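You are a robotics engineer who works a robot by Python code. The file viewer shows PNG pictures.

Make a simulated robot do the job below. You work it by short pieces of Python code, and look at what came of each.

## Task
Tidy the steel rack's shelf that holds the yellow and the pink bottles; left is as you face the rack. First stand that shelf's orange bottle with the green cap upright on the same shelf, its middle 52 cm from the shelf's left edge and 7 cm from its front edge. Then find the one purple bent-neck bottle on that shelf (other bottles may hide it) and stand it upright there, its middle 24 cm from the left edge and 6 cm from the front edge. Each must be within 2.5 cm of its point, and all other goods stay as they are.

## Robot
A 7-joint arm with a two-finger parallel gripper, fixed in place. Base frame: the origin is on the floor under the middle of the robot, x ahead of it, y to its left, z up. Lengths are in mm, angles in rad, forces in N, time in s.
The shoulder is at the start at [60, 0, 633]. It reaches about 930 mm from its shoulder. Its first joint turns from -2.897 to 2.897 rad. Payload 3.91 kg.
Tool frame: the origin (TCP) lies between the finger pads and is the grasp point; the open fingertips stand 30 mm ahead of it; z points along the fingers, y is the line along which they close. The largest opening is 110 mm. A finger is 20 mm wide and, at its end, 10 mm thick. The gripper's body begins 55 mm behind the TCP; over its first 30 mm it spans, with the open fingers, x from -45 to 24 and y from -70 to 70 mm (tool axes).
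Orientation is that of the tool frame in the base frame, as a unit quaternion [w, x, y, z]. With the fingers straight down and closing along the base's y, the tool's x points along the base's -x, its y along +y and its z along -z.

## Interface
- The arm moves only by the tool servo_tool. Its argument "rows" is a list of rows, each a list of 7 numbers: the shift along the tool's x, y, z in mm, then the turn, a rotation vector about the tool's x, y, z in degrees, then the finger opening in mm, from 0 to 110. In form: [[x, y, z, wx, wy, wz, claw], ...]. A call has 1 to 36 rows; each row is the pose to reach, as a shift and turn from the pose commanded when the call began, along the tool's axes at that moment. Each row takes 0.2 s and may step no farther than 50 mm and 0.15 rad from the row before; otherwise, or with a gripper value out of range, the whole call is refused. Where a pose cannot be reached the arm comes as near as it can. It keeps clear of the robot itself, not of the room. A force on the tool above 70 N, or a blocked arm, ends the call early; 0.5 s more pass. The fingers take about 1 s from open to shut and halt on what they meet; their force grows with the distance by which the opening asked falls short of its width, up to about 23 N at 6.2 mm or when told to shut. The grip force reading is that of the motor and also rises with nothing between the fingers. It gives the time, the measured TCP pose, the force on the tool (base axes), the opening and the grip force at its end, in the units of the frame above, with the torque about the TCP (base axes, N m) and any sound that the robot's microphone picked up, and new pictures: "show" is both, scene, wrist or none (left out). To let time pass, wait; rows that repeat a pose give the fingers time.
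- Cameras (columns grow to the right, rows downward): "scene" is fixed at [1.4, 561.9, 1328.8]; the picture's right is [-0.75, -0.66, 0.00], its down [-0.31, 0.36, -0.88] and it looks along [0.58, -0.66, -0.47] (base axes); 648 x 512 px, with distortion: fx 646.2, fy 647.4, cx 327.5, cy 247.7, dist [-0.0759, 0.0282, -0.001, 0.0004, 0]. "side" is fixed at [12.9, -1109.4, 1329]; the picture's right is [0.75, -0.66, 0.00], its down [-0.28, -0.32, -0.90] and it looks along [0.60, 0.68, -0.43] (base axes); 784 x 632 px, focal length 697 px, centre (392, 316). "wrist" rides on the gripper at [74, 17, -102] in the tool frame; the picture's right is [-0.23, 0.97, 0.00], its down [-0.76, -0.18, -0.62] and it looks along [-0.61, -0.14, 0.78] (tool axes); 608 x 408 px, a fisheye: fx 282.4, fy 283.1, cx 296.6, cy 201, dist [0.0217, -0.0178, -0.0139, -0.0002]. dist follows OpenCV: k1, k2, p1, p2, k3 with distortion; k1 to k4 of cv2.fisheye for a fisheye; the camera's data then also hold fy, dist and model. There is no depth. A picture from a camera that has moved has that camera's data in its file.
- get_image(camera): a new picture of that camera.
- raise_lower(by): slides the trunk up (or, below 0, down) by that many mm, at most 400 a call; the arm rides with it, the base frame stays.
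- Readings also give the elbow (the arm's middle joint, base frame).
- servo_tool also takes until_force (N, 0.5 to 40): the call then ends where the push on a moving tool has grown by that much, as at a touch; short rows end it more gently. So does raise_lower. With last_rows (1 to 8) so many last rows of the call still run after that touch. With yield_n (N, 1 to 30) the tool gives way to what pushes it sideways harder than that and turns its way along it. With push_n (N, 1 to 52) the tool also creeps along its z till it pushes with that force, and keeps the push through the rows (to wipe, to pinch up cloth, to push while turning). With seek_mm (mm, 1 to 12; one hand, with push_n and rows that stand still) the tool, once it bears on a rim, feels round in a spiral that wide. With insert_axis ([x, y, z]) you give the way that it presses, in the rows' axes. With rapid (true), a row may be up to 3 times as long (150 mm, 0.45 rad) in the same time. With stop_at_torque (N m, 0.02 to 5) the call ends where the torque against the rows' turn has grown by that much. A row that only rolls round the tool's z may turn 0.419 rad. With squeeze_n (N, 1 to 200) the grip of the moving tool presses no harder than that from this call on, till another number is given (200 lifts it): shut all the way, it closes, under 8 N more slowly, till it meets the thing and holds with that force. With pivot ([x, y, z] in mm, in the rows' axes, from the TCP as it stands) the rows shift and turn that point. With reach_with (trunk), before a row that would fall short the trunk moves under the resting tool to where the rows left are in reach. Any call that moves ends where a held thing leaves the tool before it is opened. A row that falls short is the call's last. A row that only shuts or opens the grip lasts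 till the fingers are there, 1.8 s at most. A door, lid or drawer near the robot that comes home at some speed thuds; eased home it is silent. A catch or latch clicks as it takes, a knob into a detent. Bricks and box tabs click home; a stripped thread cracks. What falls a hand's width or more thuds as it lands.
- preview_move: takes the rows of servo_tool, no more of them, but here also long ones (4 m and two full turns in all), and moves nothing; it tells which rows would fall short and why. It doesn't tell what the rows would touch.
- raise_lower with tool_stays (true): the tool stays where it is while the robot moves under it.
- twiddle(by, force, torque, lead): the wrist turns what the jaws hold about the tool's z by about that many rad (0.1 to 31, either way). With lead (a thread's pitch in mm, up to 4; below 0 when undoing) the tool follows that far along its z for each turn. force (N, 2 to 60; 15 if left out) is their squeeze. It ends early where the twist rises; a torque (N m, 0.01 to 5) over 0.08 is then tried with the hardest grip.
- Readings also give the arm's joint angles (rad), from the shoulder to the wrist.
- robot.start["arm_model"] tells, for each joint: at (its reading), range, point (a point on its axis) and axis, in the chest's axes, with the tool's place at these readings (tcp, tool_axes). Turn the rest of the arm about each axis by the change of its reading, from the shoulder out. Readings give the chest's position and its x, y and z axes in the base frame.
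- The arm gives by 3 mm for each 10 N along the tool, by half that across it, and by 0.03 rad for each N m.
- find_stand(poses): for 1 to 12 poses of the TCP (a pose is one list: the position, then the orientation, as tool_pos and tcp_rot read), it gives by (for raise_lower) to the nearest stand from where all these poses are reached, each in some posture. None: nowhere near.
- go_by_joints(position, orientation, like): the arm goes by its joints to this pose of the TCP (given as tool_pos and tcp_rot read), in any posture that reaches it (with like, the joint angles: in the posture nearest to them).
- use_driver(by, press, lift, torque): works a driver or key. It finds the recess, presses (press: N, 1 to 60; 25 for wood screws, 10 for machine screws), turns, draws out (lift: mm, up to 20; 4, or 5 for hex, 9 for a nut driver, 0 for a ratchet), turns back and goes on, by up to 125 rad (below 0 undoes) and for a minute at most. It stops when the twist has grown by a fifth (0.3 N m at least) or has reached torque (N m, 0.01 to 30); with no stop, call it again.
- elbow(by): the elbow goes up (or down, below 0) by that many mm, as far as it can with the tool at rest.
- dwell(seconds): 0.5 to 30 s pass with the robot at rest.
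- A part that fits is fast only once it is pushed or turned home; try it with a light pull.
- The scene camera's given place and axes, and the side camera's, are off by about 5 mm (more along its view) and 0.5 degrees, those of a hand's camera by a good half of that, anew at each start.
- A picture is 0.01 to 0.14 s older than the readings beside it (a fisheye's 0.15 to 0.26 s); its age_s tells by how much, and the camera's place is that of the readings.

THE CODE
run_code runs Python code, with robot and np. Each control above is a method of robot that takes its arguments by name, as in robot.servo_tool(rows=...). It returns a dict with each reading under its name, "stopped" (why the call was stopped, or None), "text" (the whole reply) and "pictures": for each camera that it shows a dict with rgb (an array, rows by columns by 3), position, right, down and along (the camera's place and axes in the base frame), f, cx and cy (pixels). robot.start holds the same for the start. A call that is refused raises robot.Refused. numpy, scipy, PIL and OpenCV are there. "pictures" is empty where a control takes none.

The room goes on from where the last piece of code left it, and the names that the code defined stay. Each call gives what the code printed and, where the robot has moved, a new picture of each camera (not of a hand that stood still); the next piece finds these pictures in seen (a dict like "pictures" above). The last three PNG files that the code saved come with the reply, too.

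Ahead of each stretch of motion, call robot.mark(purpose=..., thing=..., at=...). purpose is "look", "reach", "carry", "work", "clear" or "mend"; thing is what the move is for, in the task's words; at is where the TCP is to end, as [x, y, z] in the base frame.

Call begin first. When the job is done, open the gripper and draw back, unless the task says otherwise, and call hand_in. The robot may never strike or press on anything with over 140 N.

Request:
begin()

```text
The code runs in /workdir/runs/start0.
time: 0.0
tool_pos: [382.2, -142.1, 979.8]
tcp_rot: [0.0, 0.001, 1.0, 0.001]
wrist_force: [-0.2, 0.1, 0.3]
moment: [-0.04, 0.02, -0.02]
width: 110.0
grasp_force: 0.0
joint angles: [0.836, 0.049, 0.45, 1.091, -0.021, 2.007, -0.393]
elbow: [105.6, -28.4, 1004.4]
trunk travel left (down, up): [-188.0, 2.0]
chest position: [1.3, 0.3, 633.2]
chest axes: [[1.0, 0.0, -0.001], [0.0, 1.0, -0.0004], [0.001, 0.0004, 1.0]]
at 0 s; pictures: scene, wrist, side
```

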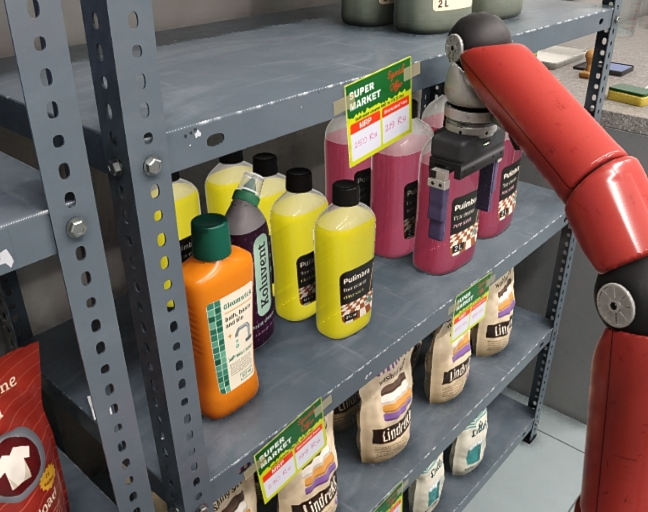

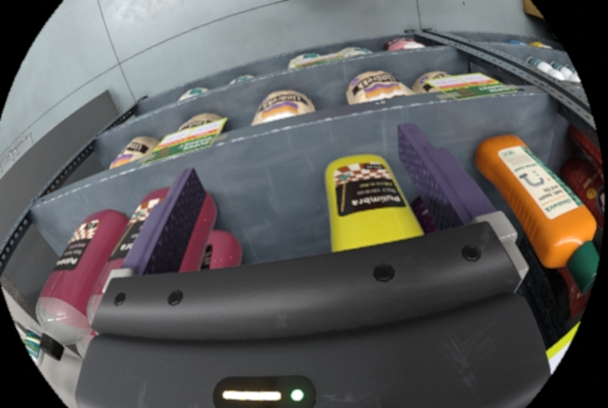

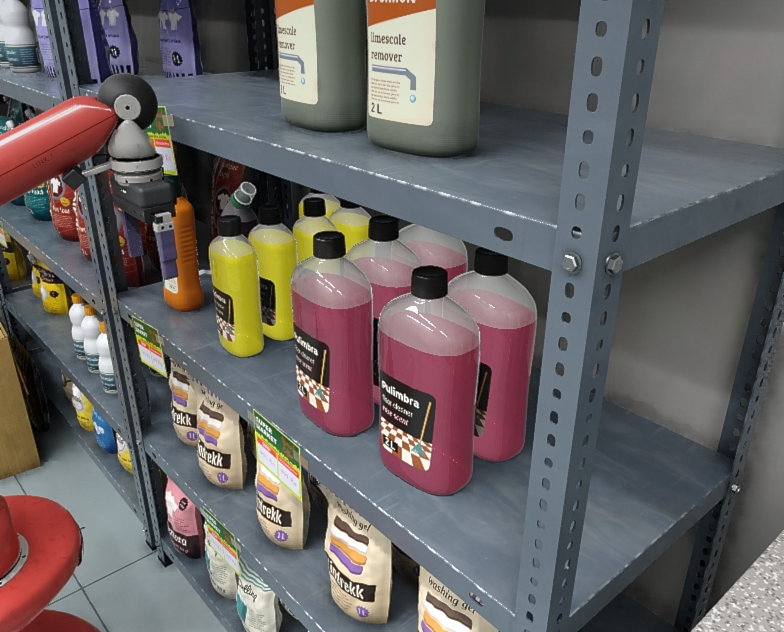

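```python
import cv2, json
from PIL import Image
S=robot.start
for k,v in S.items():
    if k!='pictures': print(k, v)
for c,p in S['pictures'].items():
    print(c,{k:(v if k!='rgb' else v.shape) for k,v in p.items()})
    im=Image.fromarray(p['rgb']); im.resize((im.width*2,im.height*2),Image.LANCZOS).save(f'{c}0.png')
```

```text
stopped None
text time: 0.0
tool_pos: [382.2, -142.1, 979.8]
tcp_rot: [0.0, 0.001, 1.0, 0.001]
wrist_force: [-0.2, 0.1, 0.3]
moment: [-0.04, 0.02, -0.02]
width: 110.0
grasp_force: 0.0
joint angles: [0.836, 0.049, 0.45, 1.091, -0.021, 2.007, -0.393]
elbow: [105.6, -28.4, 1004.4]
trunk travel left (down, up): [-188.0, 2.0]
chest position: [1.3, 0.3, 633.2]
chest axes: [[1.0, 0.0, -0.001], [0.0, 1.0, -0.0004], [0.001, 0.0004, 1.0]]
time 0.0
tool_pos [382.2, -142.1, 979.8]
tcp_rot [0.0, 0.001, 1.0, 0.001]
wrist_force [-0.2, 0.1, 0.3]
moment [-0.04, 0.02, -0.02]
width 110.0
grasp_force 0.0
joint angles [0.836, 0.049, 0.45, 1.091, -0.021, 2.007, -0.393]
elbow [105.6, -28.4, 1004.4]
trunk travel left (down, up) [-188.0, 2.0]
chest position [1.3, 0.3, 633.2]
chest axes [[1.0, 0.0, -0.001], [0.0, 1.0, -0.0004], [0.001, 0.0004, 1.0]]
arm_model {'at': [0.83601, 0.04817, 0.45117, 1.09083, -0.02112, 2.00643, -0.39322], 'range': [[-2.86234, 2.86234], [-1.46608, 2.05949], [-2.56563, 2.56563], [0.03491, 2.56563], [-2.86234, 2.86234], [-2.00713, 2.00713], [-3.00197, 3.00197]], 'point': [[59.5, -0.2, -167.2], [59.4, -0.3, 0.3], [62.9, -4.3, 112.5], [106.3, -28.0, 372.6], [183.5, -61.3, 453.9], [380.0, -143.3, 553.4], [380.2, -143.2, 483.4]], 'axis': [[0.001, 0.0004, -1.0], [0.742, 0.6704, 0.001], [0.0313, -0.0362, 0.9989], [0.3757, 0.9265, 0.0218], [0.836, -0.349, 0.4234], [0.3841, 0.9233, 0.0027], [0.0024, 0.0019, -1.0]], 'slides': [False, False, False, False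, False, False, False], 'tcp': [380.5, -142.9, 348.4], 'tool_axes': [[-1.0, 0.001, -0.0024], [0.001, 1.0, 0.0019], [0.0024, 0.0019, -1.0]]}
scene {'position': array([   1.4,  561.9, 1328.8]), 'right': array([-0.7533, -0.6577,  0.    ]), 'down': array([-0.3115,  0.3568, -0.8807]), 'along': array([ 0.5792, -0.6634, -0.4737]), 'f': 646.2, 'cx': 327.5, 'cy': 247.7, 'fy': 647.4, 'dist': array([-0.0759,  0.0282, -0.001 ,  0.0004,  0.    ]), 'model': 'radial', 'age_s': 0.033, 'rgb': (512, 648, 3)}
wrist {'position': array([ 309.2, -124.7, 1082.4]), 'right': array([2.273e-01, 9.738e-01, 7.000e-04]), 'down': array([ 0.7609, -0.1781,  0.6239]), 'along': array([ 0.6078, -0.1412, -0.7814]), 'f': 282.4, 'cx': 296.6, 'cy': 201.0, 'fy': 283.1, 'dist': array([ 0.0217, -0.0178, -0.0139, -0.0002]), 'model': 'fisheye', 'age_s': 0.218, 'rgb': (408, 608, 3)}
side {'position': array([   12.9, -1109.4,  1329. ]), 'right': array([ 0.7533, -0.6576,  0.    ]), 'down': array([-0.2799, -0.3206, -0.9049]), 'along': array([ 0.5951,  0.6817, -0.4256]), 'f': 697.3, 'cx': 392.0, 'cy': 316.0, 'age_s': 0.026, 'rgb': (632, 784, 3)}
at 0 s; pictures: scene0.png, wrist0.png, side0.png
```

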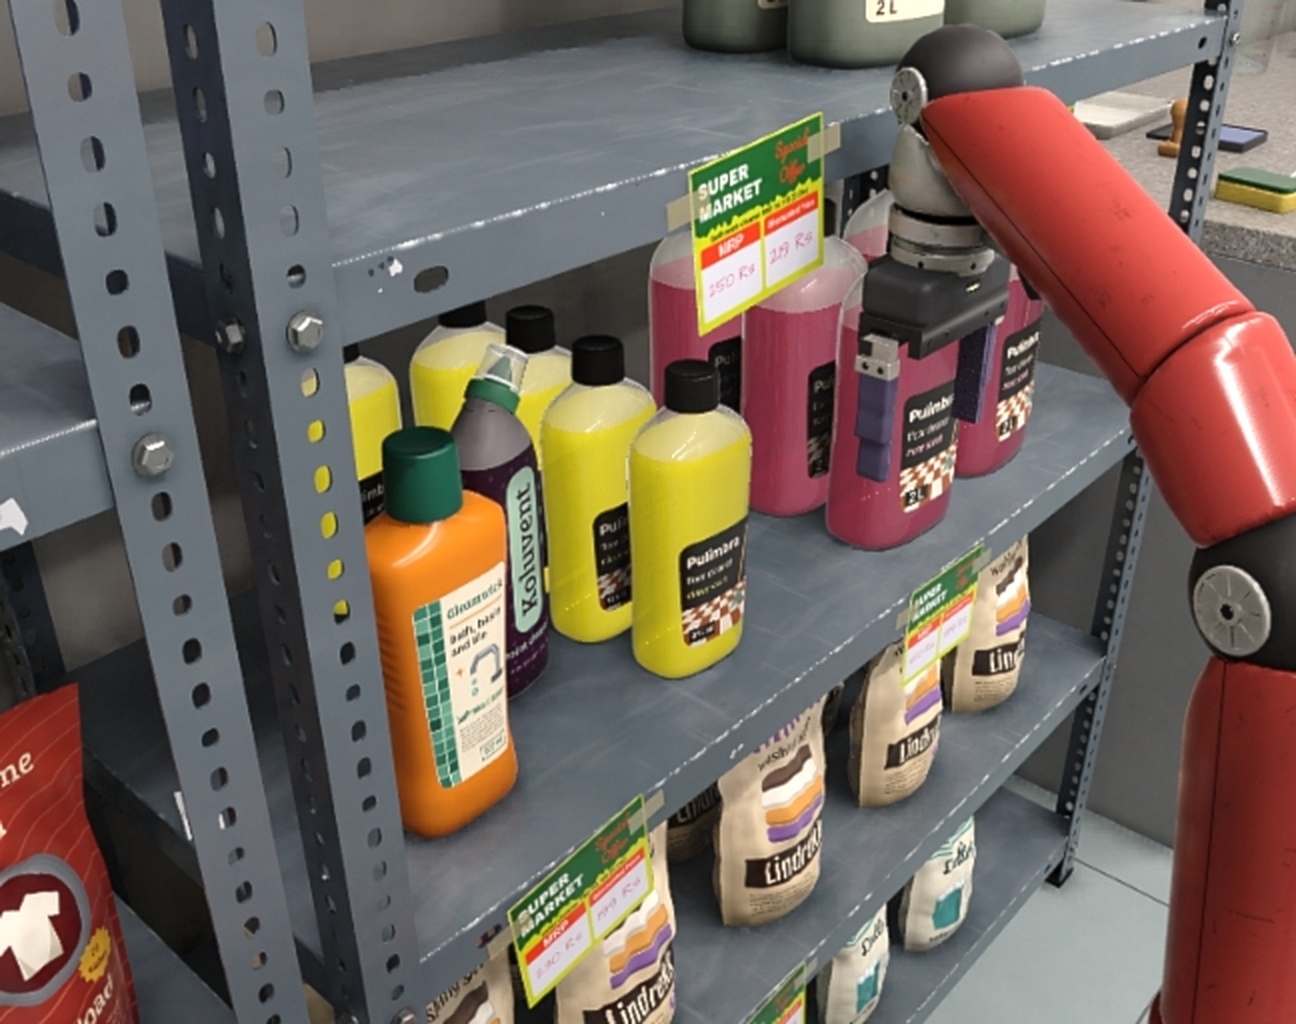

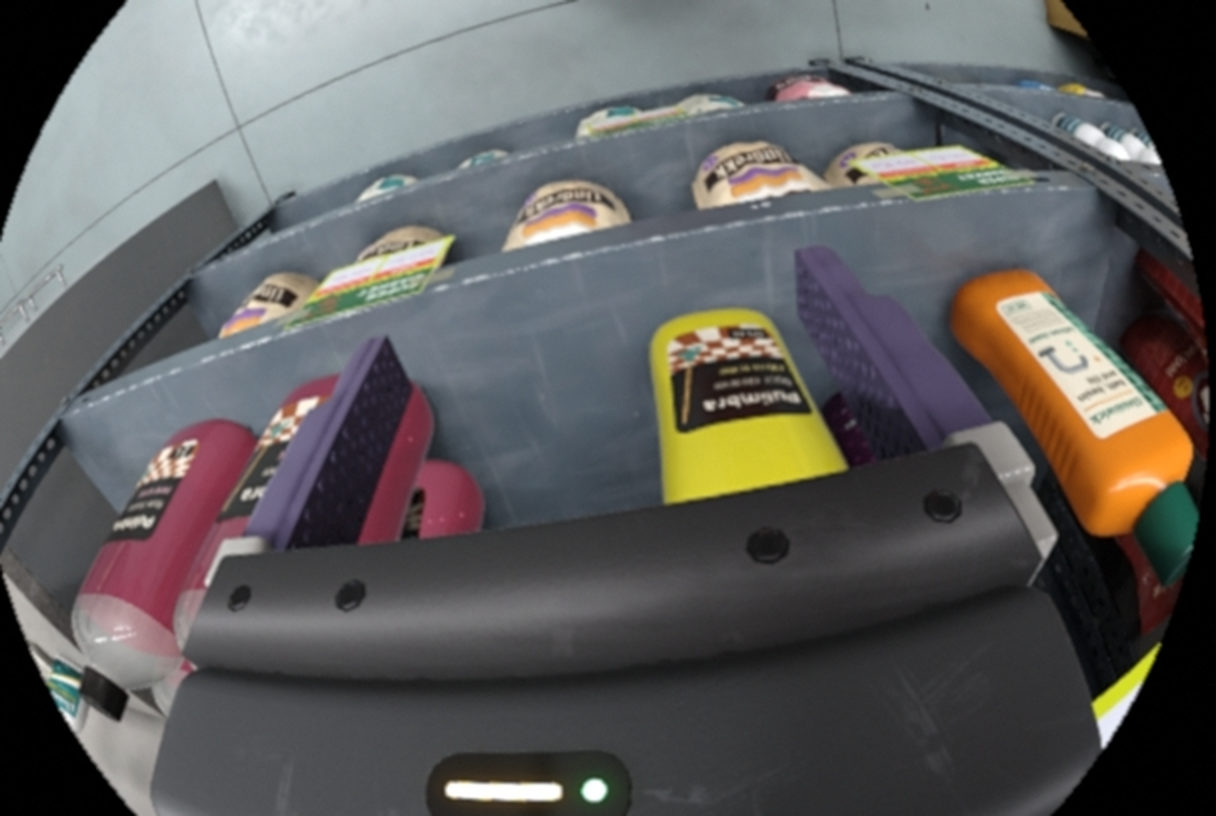

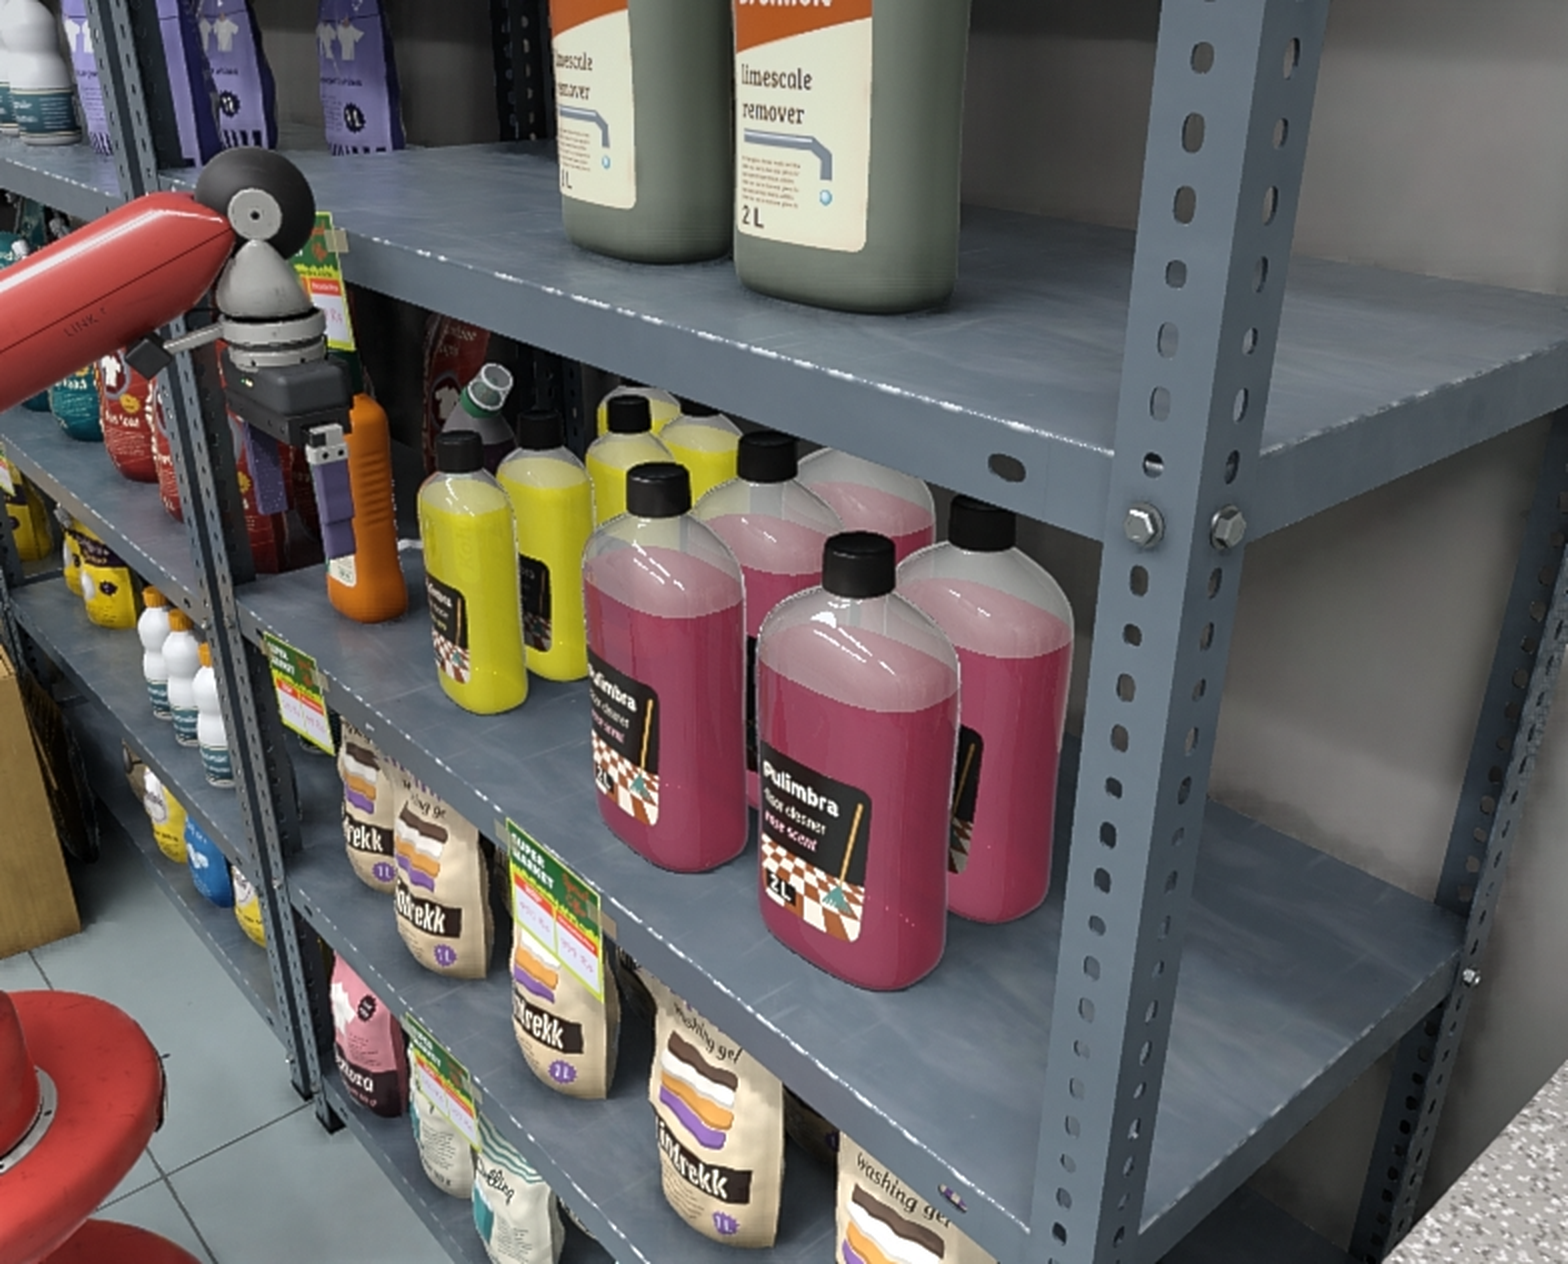

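```python
from scipy.spatial.transform import Rotation as Rot
from scipy.optimize import least_squares
from PIL import ImageDraw
P0=S['pictures']
def KD(p):
    K=np.array([[p['f'],0,p['cx']],[0,p.get('fy',p['f']),p['cy']],[0,0,1.]])
    return K,np.array(p.get('dist',np.zeros(5)),float)
def Rc(p):
    M=np.array([p['right'],p['down'],p['along']],float)
    U,_,Vt=np.linalg.svd(M); return U@Vt
def ray(p,uv):
    K,D=KD(p); a=np.array(uv,float).reshape(1,1,2)
    if p.get('model')=='fisheye':
        xd=(a[0,0,0]-K[0,2])/K[0,0]; yd=(a[0,0,1]-K[1,2])/K[1,1]
        td=np.hypot(xd,yd); t=td
        for _ in range(50):
            f=t*(1+D[0]*t**2+D[1]*t**4+D[2]*t**6+D[3]*t**8)-td
            df=1+3*D[0]*t**2+5*D[1]*t**4+7*D[2]*t**6+9*D[3]*t**8
            t-=f/df
        d=np.array([np.sin(t)*xd/td,np.sin(t)*yd/td,np.cos(t)])
    else:
        n=cv2.undistortPoints(a,K,D).ravel(); d=np.array([n[0],n[1],1.])
    d=Rc(p).T@d
    return np.array(p['position'],float),d/np.linalg.norm(d)
def proj(p,X):
    K,D=KD(p); X=np.atleast_2d(np.array(X,float))
    c=(X-np.array(p['position']))@Rc(p).T
    if p.get('model')=='fisheye':
        r=np.hypot(c[:,0],c[:,1]); t=np.arctan2(r,c[:,2])
        td=t*(1+D[0]*t**2+D[1]*t**4+D[2]*t**6+D[3]*t**8)
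        return np.c_[K[0,0]*td*c[:,0]/r+K[0,2],K[1,1]*td*c[:,1]/r+K[1,2]]
    return cv2.projectPoints(c.reshape(-1,1,3),np.zeros(3),np.zeros(3),K,D)[0].reshape(-1,2)
def tri(*obs):
    A=np.zeros((3,3));b=np.zeros(3);rs=[ray(p,uv) for p,uv in obs]
    for o,d in rs:
        M=np.eye(3)-np.outer(d,d);A+=M;b+=M@o
    X=np.linalg.solve(A,b)
    return X.round(1),[round(float(np.linalg.norm(np.cross(X-o,d))),1) for o,d in rs]
def onpl(p,uv,ax,val):
    o,d=ray(p,uv); return (o+d*(val-o[ax])/d[ax]).round(1)
def crop(p,box,s,name,pts=None,lines=None,step=10):
    x0,y0,x1,y1=box
    im=Image.fromarray(p['rgb']).crop(box).resize(((x1-x0)*s,(y1-y0)*s),Image.BICUBIC)
    d=ImageDraw.Draw(im)
    T=lambda u,v:((u-x0+.5)*s,(v-y0+.5)*s)
    for u in range((x0//step+1)*step,x1,step):
        x=T(u,0)[0]; d.line([x,0,x,8],fill='cyan'); d.text((x+2,8),str(u),fill='cyan')
        for v in range((y0//step+1)*step,y1,step):
            y=T(0,v)[1]; d.ellipse([x-1,y-1,x+1,y+1],fill='cyan')
    for v in range((y0//step+1)*step,y1,step):
        y=T(0,v)[1]; d.line([0,y,8,y],fill='cyan'); d.text((10,y-5),str(v),fill='cyan')
    if pts is not None:
        for u,v in proj(p,pts):
            x,y=T(u,v); d.ellipse([x-3,y-3,x+3,y+3],outline='red')
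    for L in (lines or []):
        d.line([T(u,v) for u,v in proj(p,L)],fill='red',width=1)
    im.save(name)
crop(P0['scene'],(140,380,300,512),8,'a.png')
crop(P0['side'],(90,250,230,380),8,'b.png')
crop(P0['scene'],(160,140,400,350),5,'c.png')
```

```text
at 0 s; pictures: a.png, b.png, c.png
```

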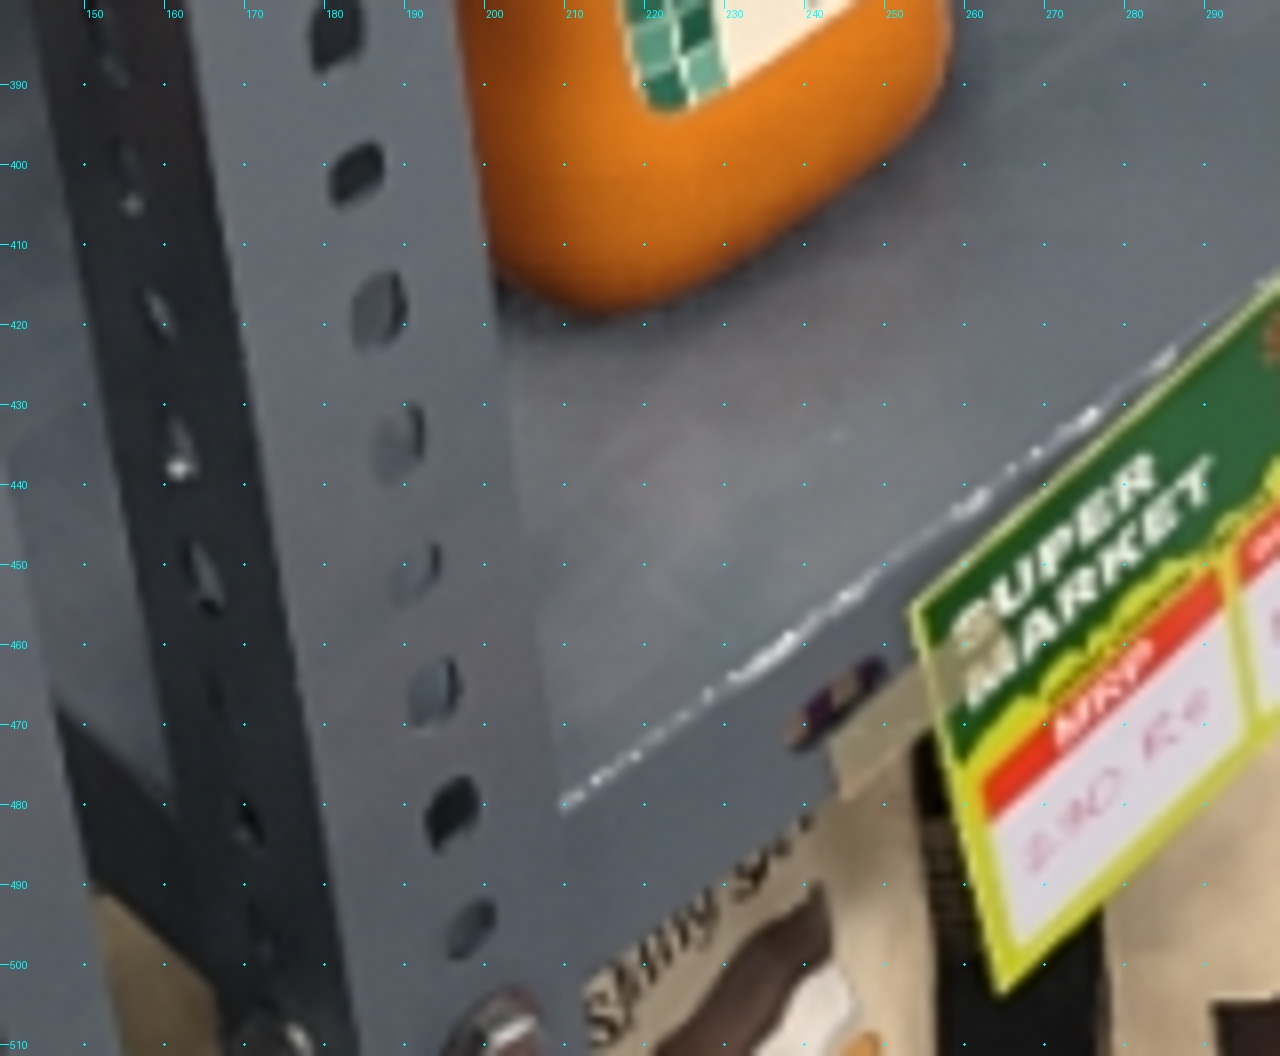

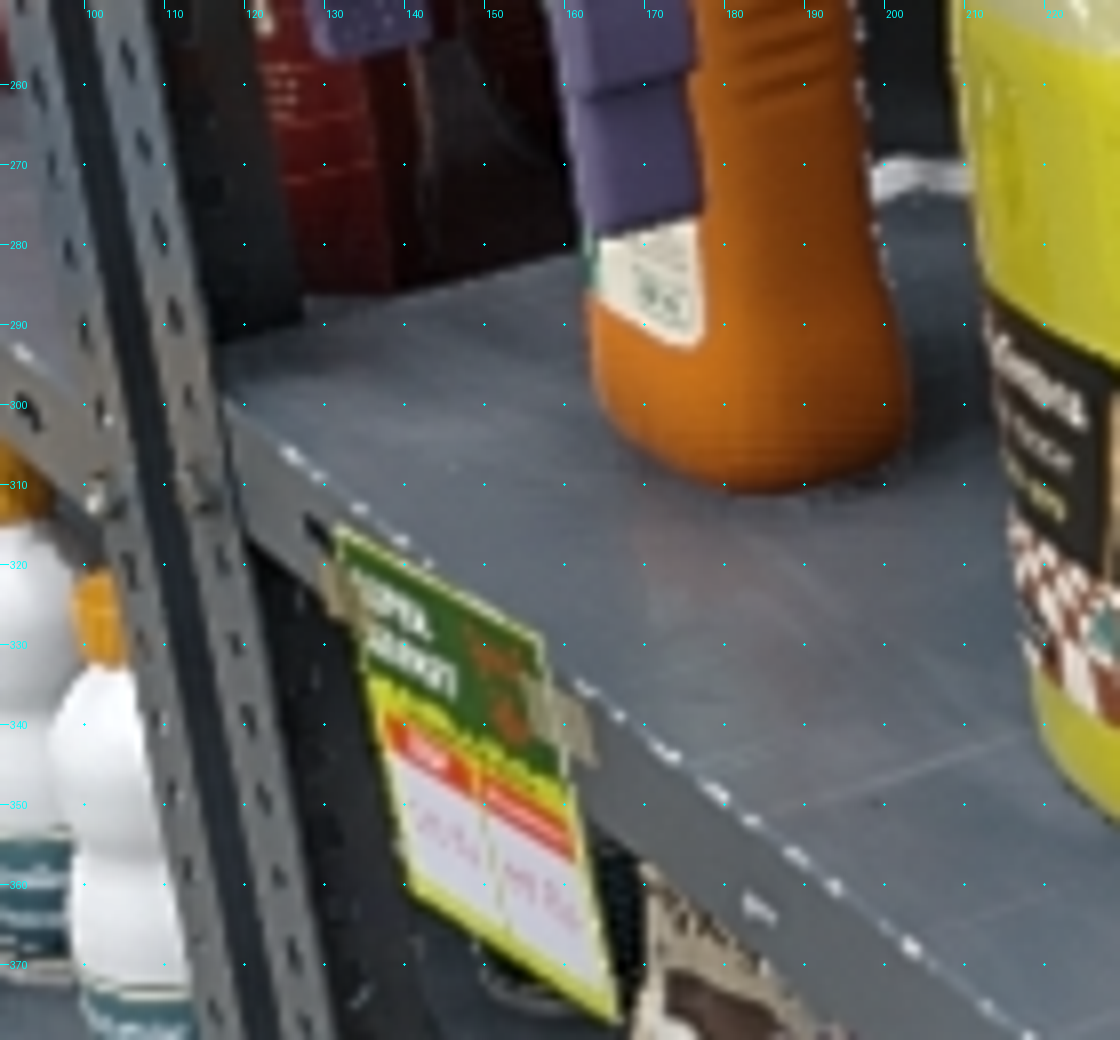

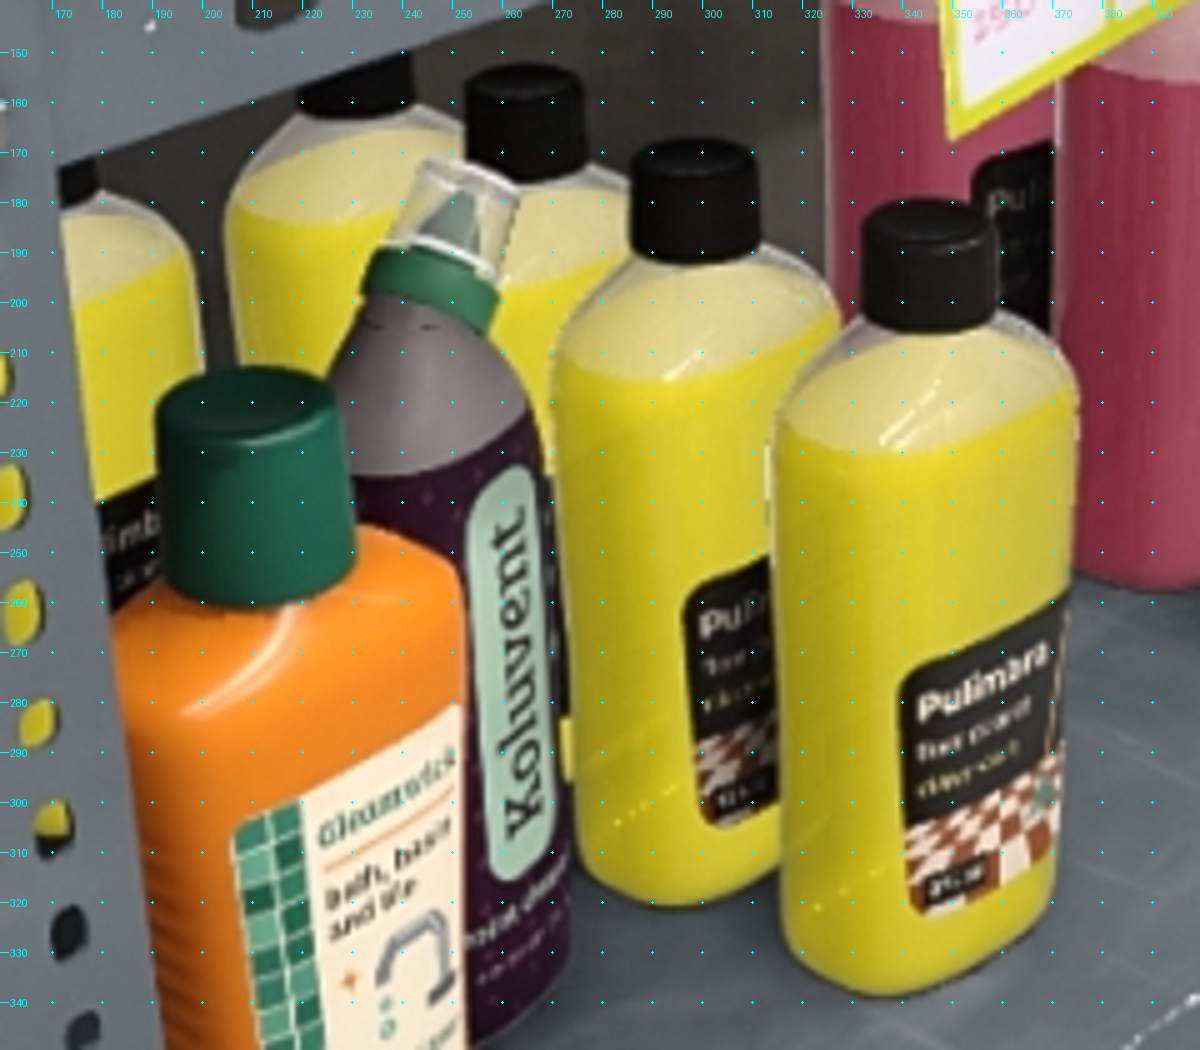

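```python
crop(P0['side'],(160,160,400,370),5,'a.png')
crop(P0['wrist'],(400,20,608,300),5,'b.png')
crop(P0['side'],(230,390,620,632),3,'c.png',step=20)
```

```text
at 0 s; pictures: a.png, b.png, c.png
```

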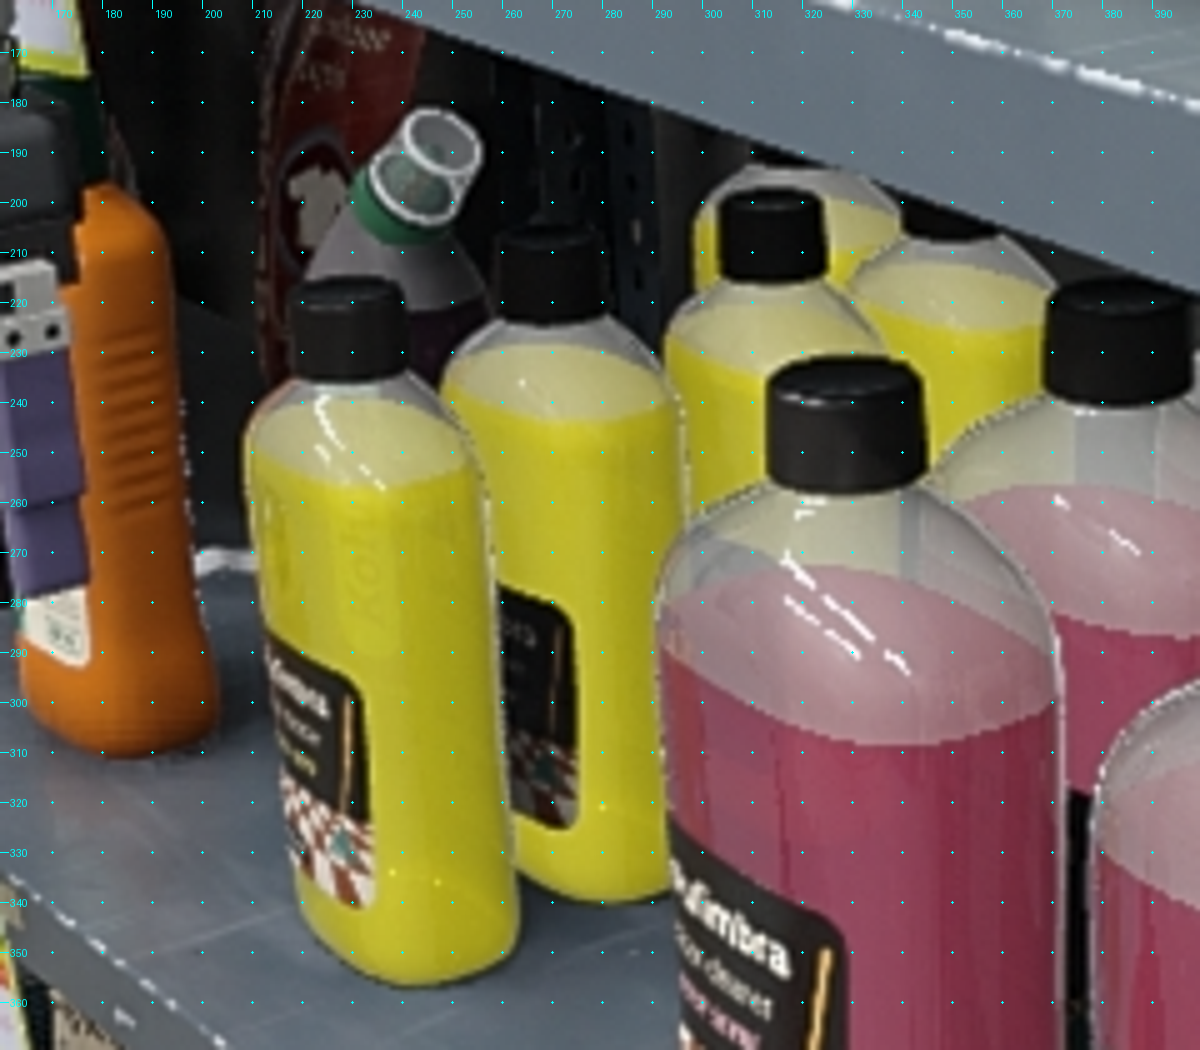

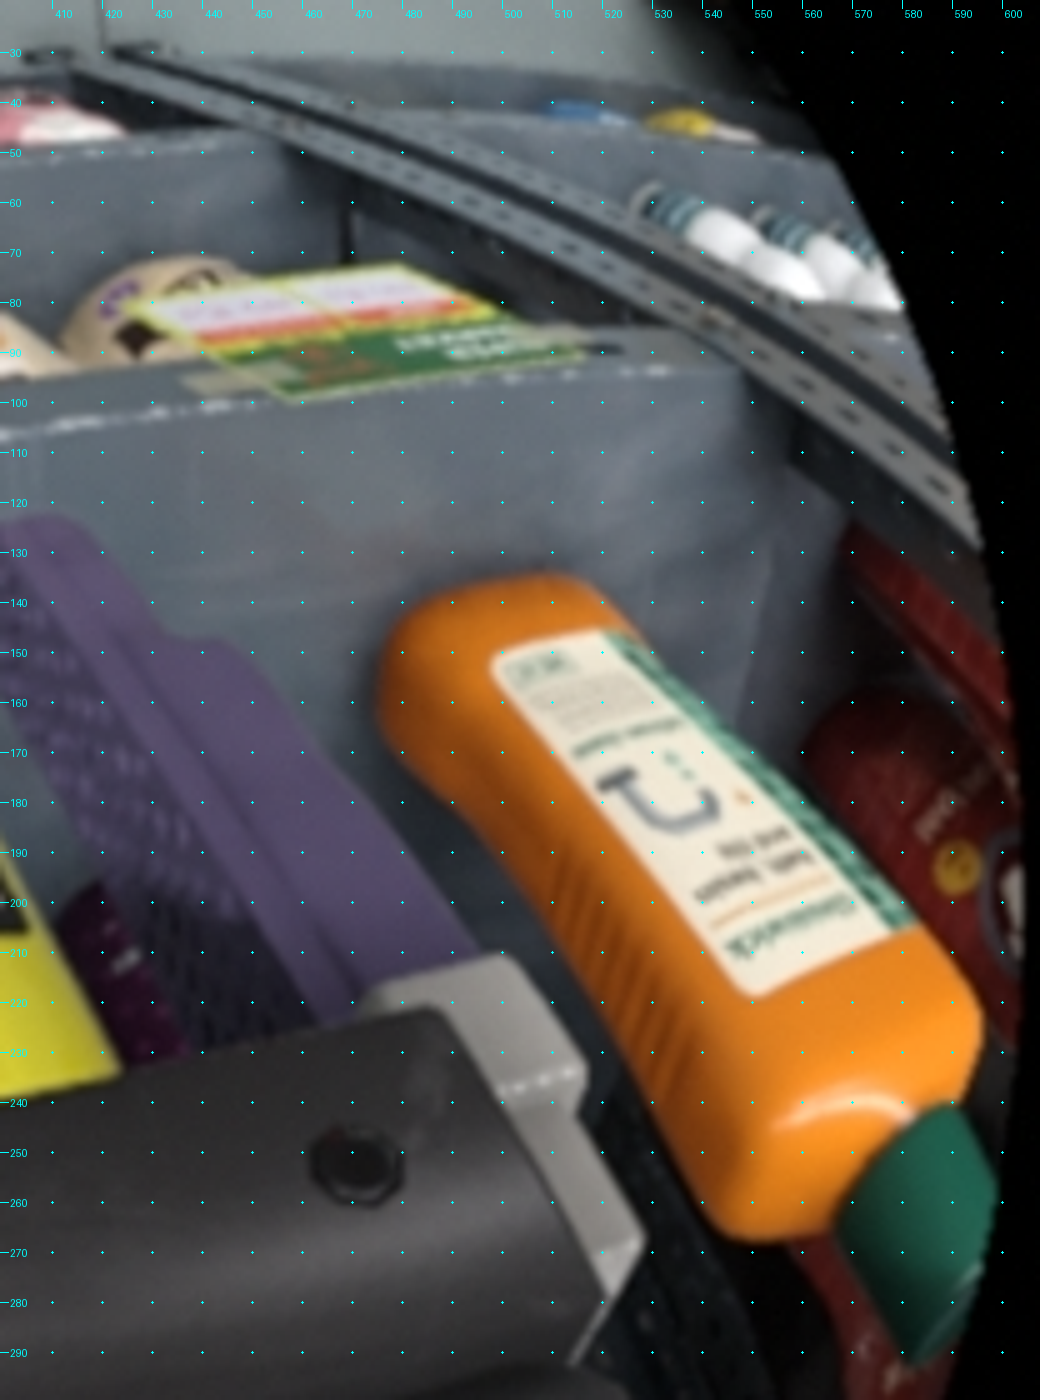

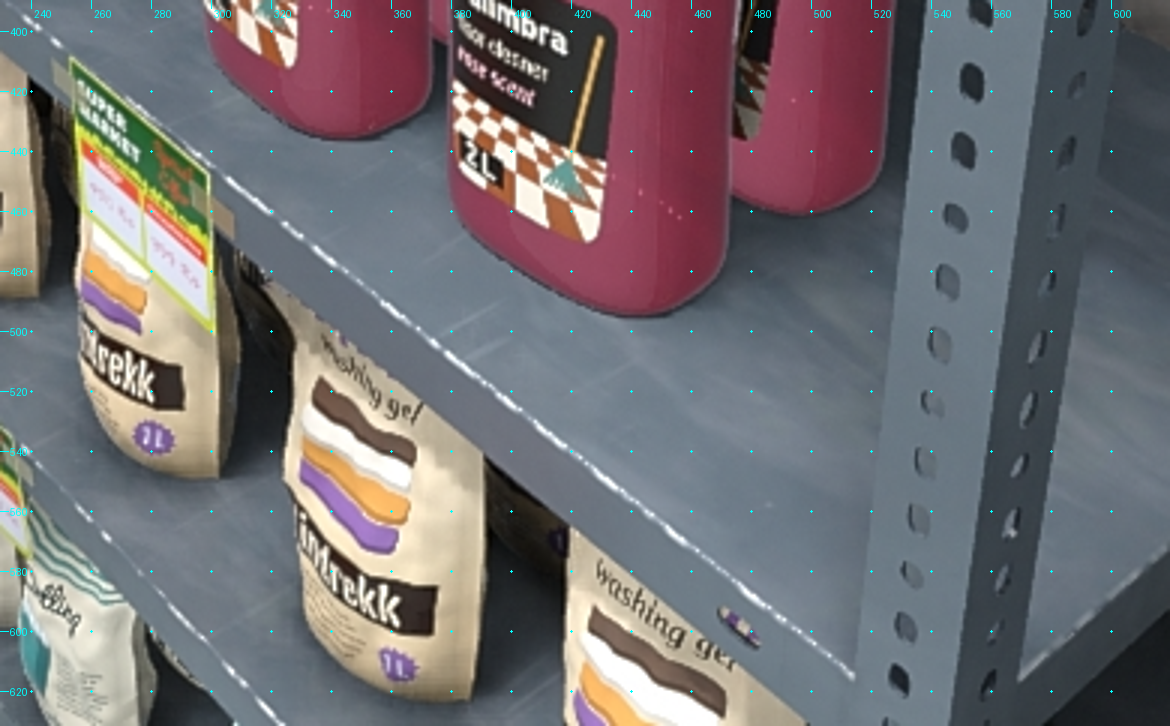

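```python
crop(P0['scene'],(400,160,620,370),5,'a.png')
crop(P0['wrist'],(10,90,250,260),5,'b.png')
crop(P0['scene'],(90,30,450,200),4,'c.png',step=20)
```

```text
at 0 s; pictures: a.png, b.png, c.png
```

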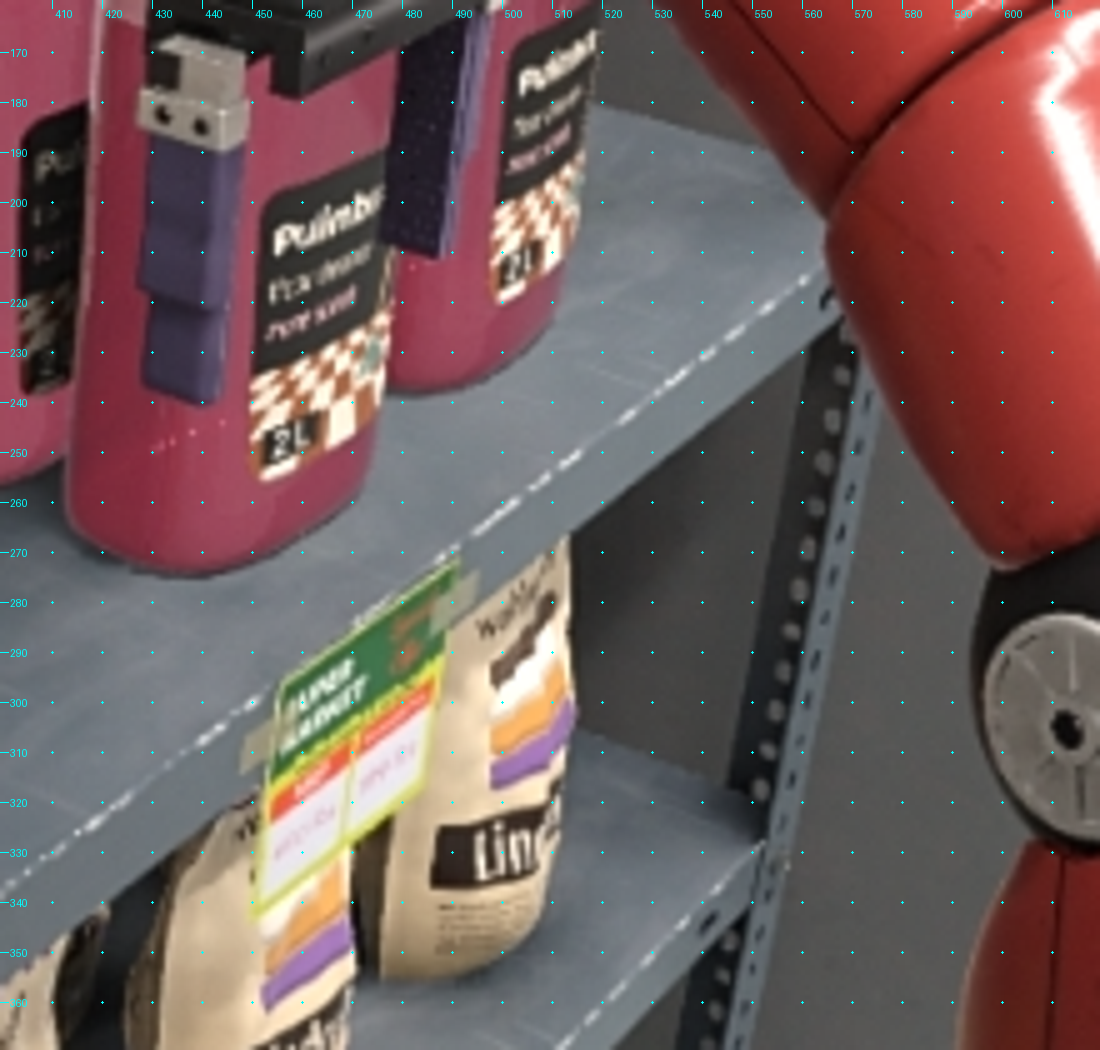

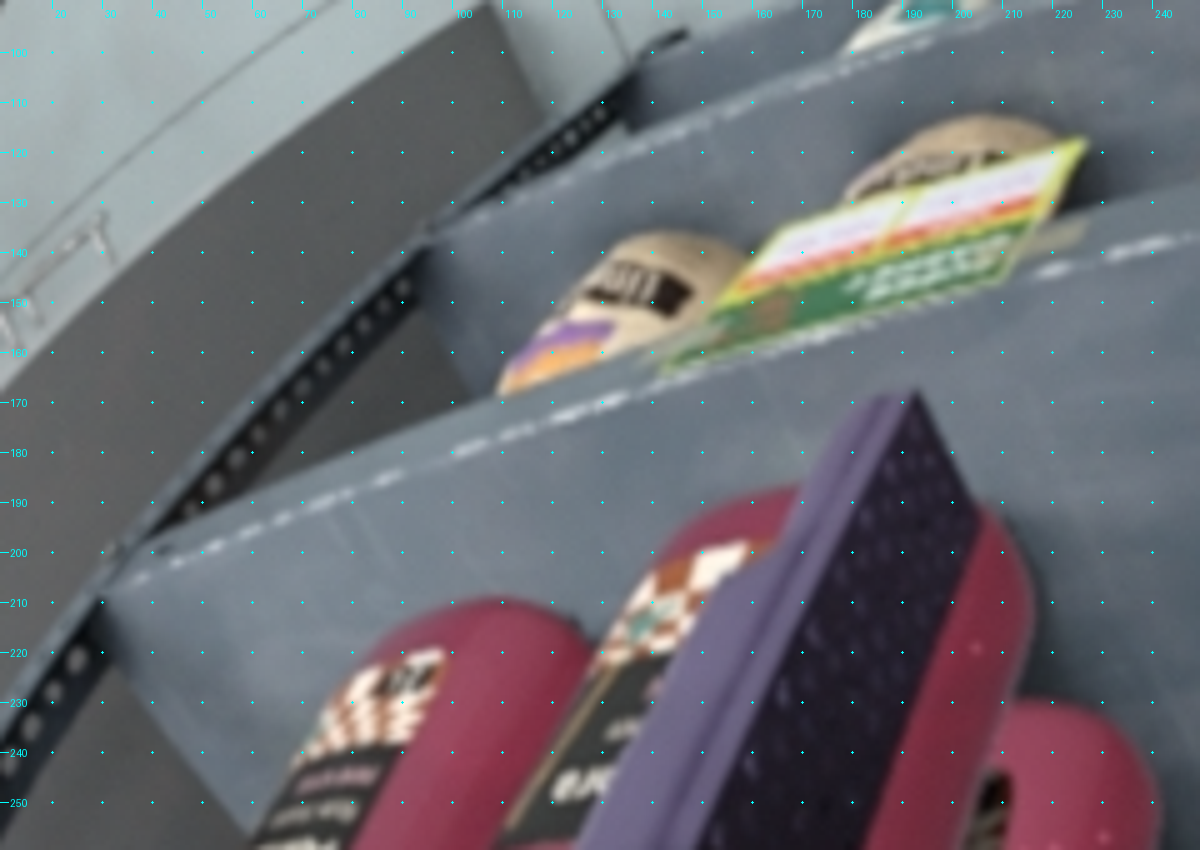

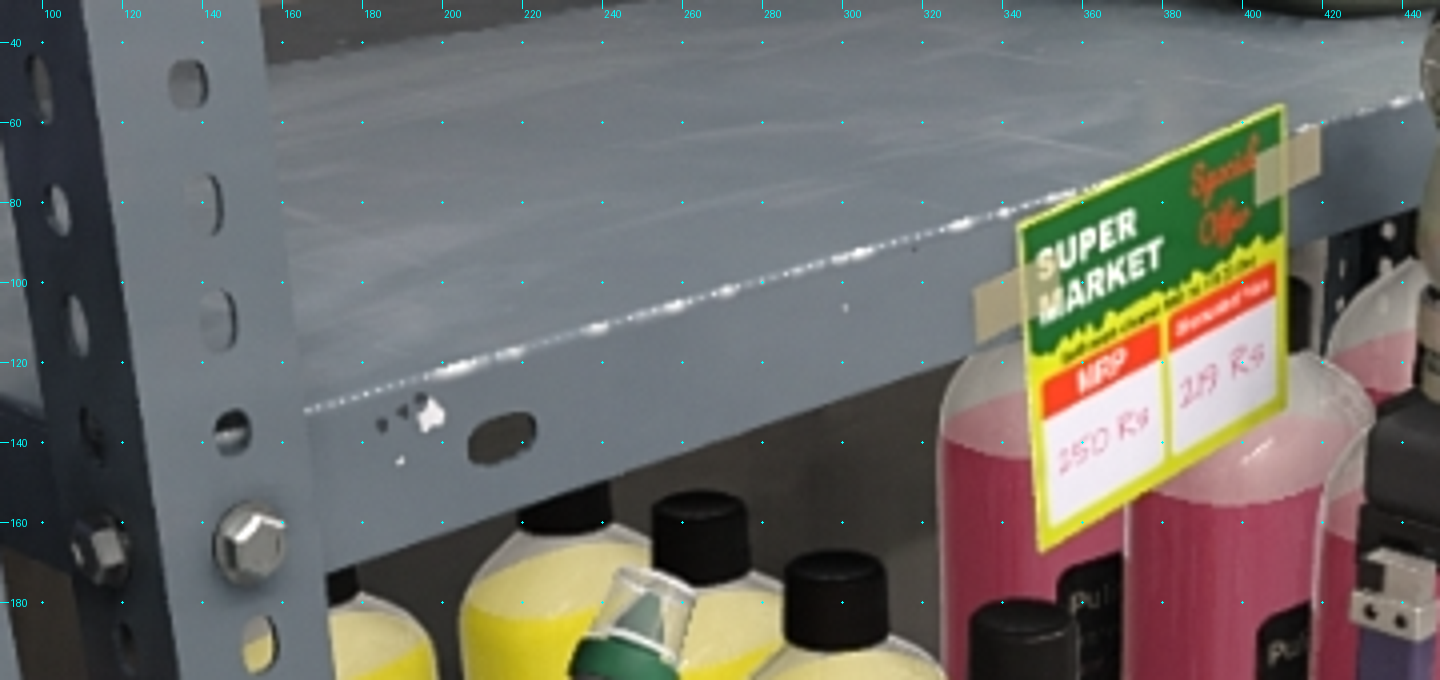

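```python
sc,sd,wr=P0['scene'],P0['side'],P0['wrist']
F={
'tag1_TL':dict(scene=(253.3,455),side=(131.3,315.3),wrist=(517,91)),
'tag1_BL':dict(scene=(264.5,504),side=(140.3,361),wrist=(479,72.2)),
'tag1_TR':dict(scene=(321.5,397.3),side=(157,329),wrist=(457.5,100)),
'tag1_BR':dict(scene=(327,443),side=(167,377.5),wrist=(421,79.5)),
'tag2_TL':dict(scene=(455.5,295),side=(253,408.7),wrist=(210.5,146)),
'tag2_TR':dict(scene=(491,271),side=(299.5,448),wrist=(140,165)),
'tag2_BL':dict(scene=(450,343.5),side=(256.5,459.5),wrist=(227,117.3)),
'tag2_BR':dict(scene=(484.5,315.5),side=(301,501.5),wrist=(166,134.5)),
'edgeL':dict(scene=(209,481),side=(117.3,299.5),wrist=(547,93.5)),
'edgeR':dict(side=(514.5,616),wrist=(30,209)),
'y1cap':dict(scene=(345.3,184),side=(229,217.7)),
'y2cap':dict(scene=(298.3,171),side=(269.3,206.8)),
'y3cap':dict(scene=(264.3,155.5),side=(313.5,199.5)),
'ptip':dict(scene=(253.5,175),side=(248,188.5)),
'olabBR':dict(scene=(254,374),side=(177,292.5),wrist=(497.5,151)),
'olabTR':dict(scene=(251.5,280.5),wrist=(550,219.5)),
'olabTL':dict(scene=(205.5,305.5),wrist=(583.5,204)),
'tag3_TR':dict(scene=(410.3,55.3),side=(165.5,106)),
'tag3_BR':dict(scene=(411,131.5),side=(177.3,174.3)),
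'slotL':dict(scene=(244,467.5),side=(129,315.5),wrist=(520,89)),
'slotR':dict(scene=(565,219),side=(476,598.5),wrist=(43,199.5)),
}
for k,v in F.items():
    print(k,*tri(*[(P0[c],uv) for c,uv in v.items()]))
# gripper
def Rq(q): return Rot.from_quat([q[1],q[2],q[3],q[0]])
R0=Rq(S['tcp_rot']);t0=np.array(S['tool_pos'])
pts=[t0+R0.apply([x,y,30]) for x in(-10,10) for y in (-65,-55,55,65)]
crop(sc,(400,140,520,260),8,'a.png',pts=pts)
crop(sd,(100,190,200,300),8,'b.png',pts=pts)
crop(wr,(150,100,450,250),4,'c.png',pts=pts)
```

```text
tag1_TL [450.1 189.1 731.9] [2.8, 3.3, 1.2]
tag1_BL [448.8 177.3 632.9] [2.3, 3.0, 1.9]
tag1_TR [449.9  65.1 746.2] [5.6, 4.6, 1.6]
tag1_BR [449.5  51.  648.5] [2.7, 3.6, 1.8]
tag2_TL [ 450.7 -280.6  740.2] [3.6, 1.7, 2.1]
tag2_TR [ 450.  -407.6  734.8] [5.6, 2.7, 3.6]
tag2_BL [ 449.  -276.8  641.8] [4.2, 2.8, 1.6]
tag2_BR [ 448.7 -402.3  636.6] [3.7, 2.7, 1.1]
edgeL [451.  257.5 742.7] [2.8, 3.9, 2.1]
edgeR [ 452.2 -800.7  742.2] [1.8, 1.8]
y1cap [540.6 -90.8 980.3] [4.7, 4.7]
y2cap [623.8 -82.7 980.9] [4.9, 4.9]
y3cap [708.8 -95.3 981. ] [4.6, 4.6]
ptip [631.6  -1.3 996.4] [4.0, 4.0]
olabBR [520.1 120.  782. ] [5.5, 6.0, 0.7]
olabTR [520.3 111.6 920.2] [3.0, 3.0]
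olabTL [517.9 185.5 919.7] [1.7, 1.7]
tag3_TR [ 451.5 -104.8 1169.4] [4.8, 4.8]
tag3_BR [ 450.9 -113.8 1071.2] [5.0, 5.0]
slotL [450.5 205.  723.9] [3.6, 4.9, 2.5]
slotR [ 450.6 -747.1  719. ] [7.5, 2.6, 5.1]
at 0 s; pictures: a.png, b.png, c.png
```

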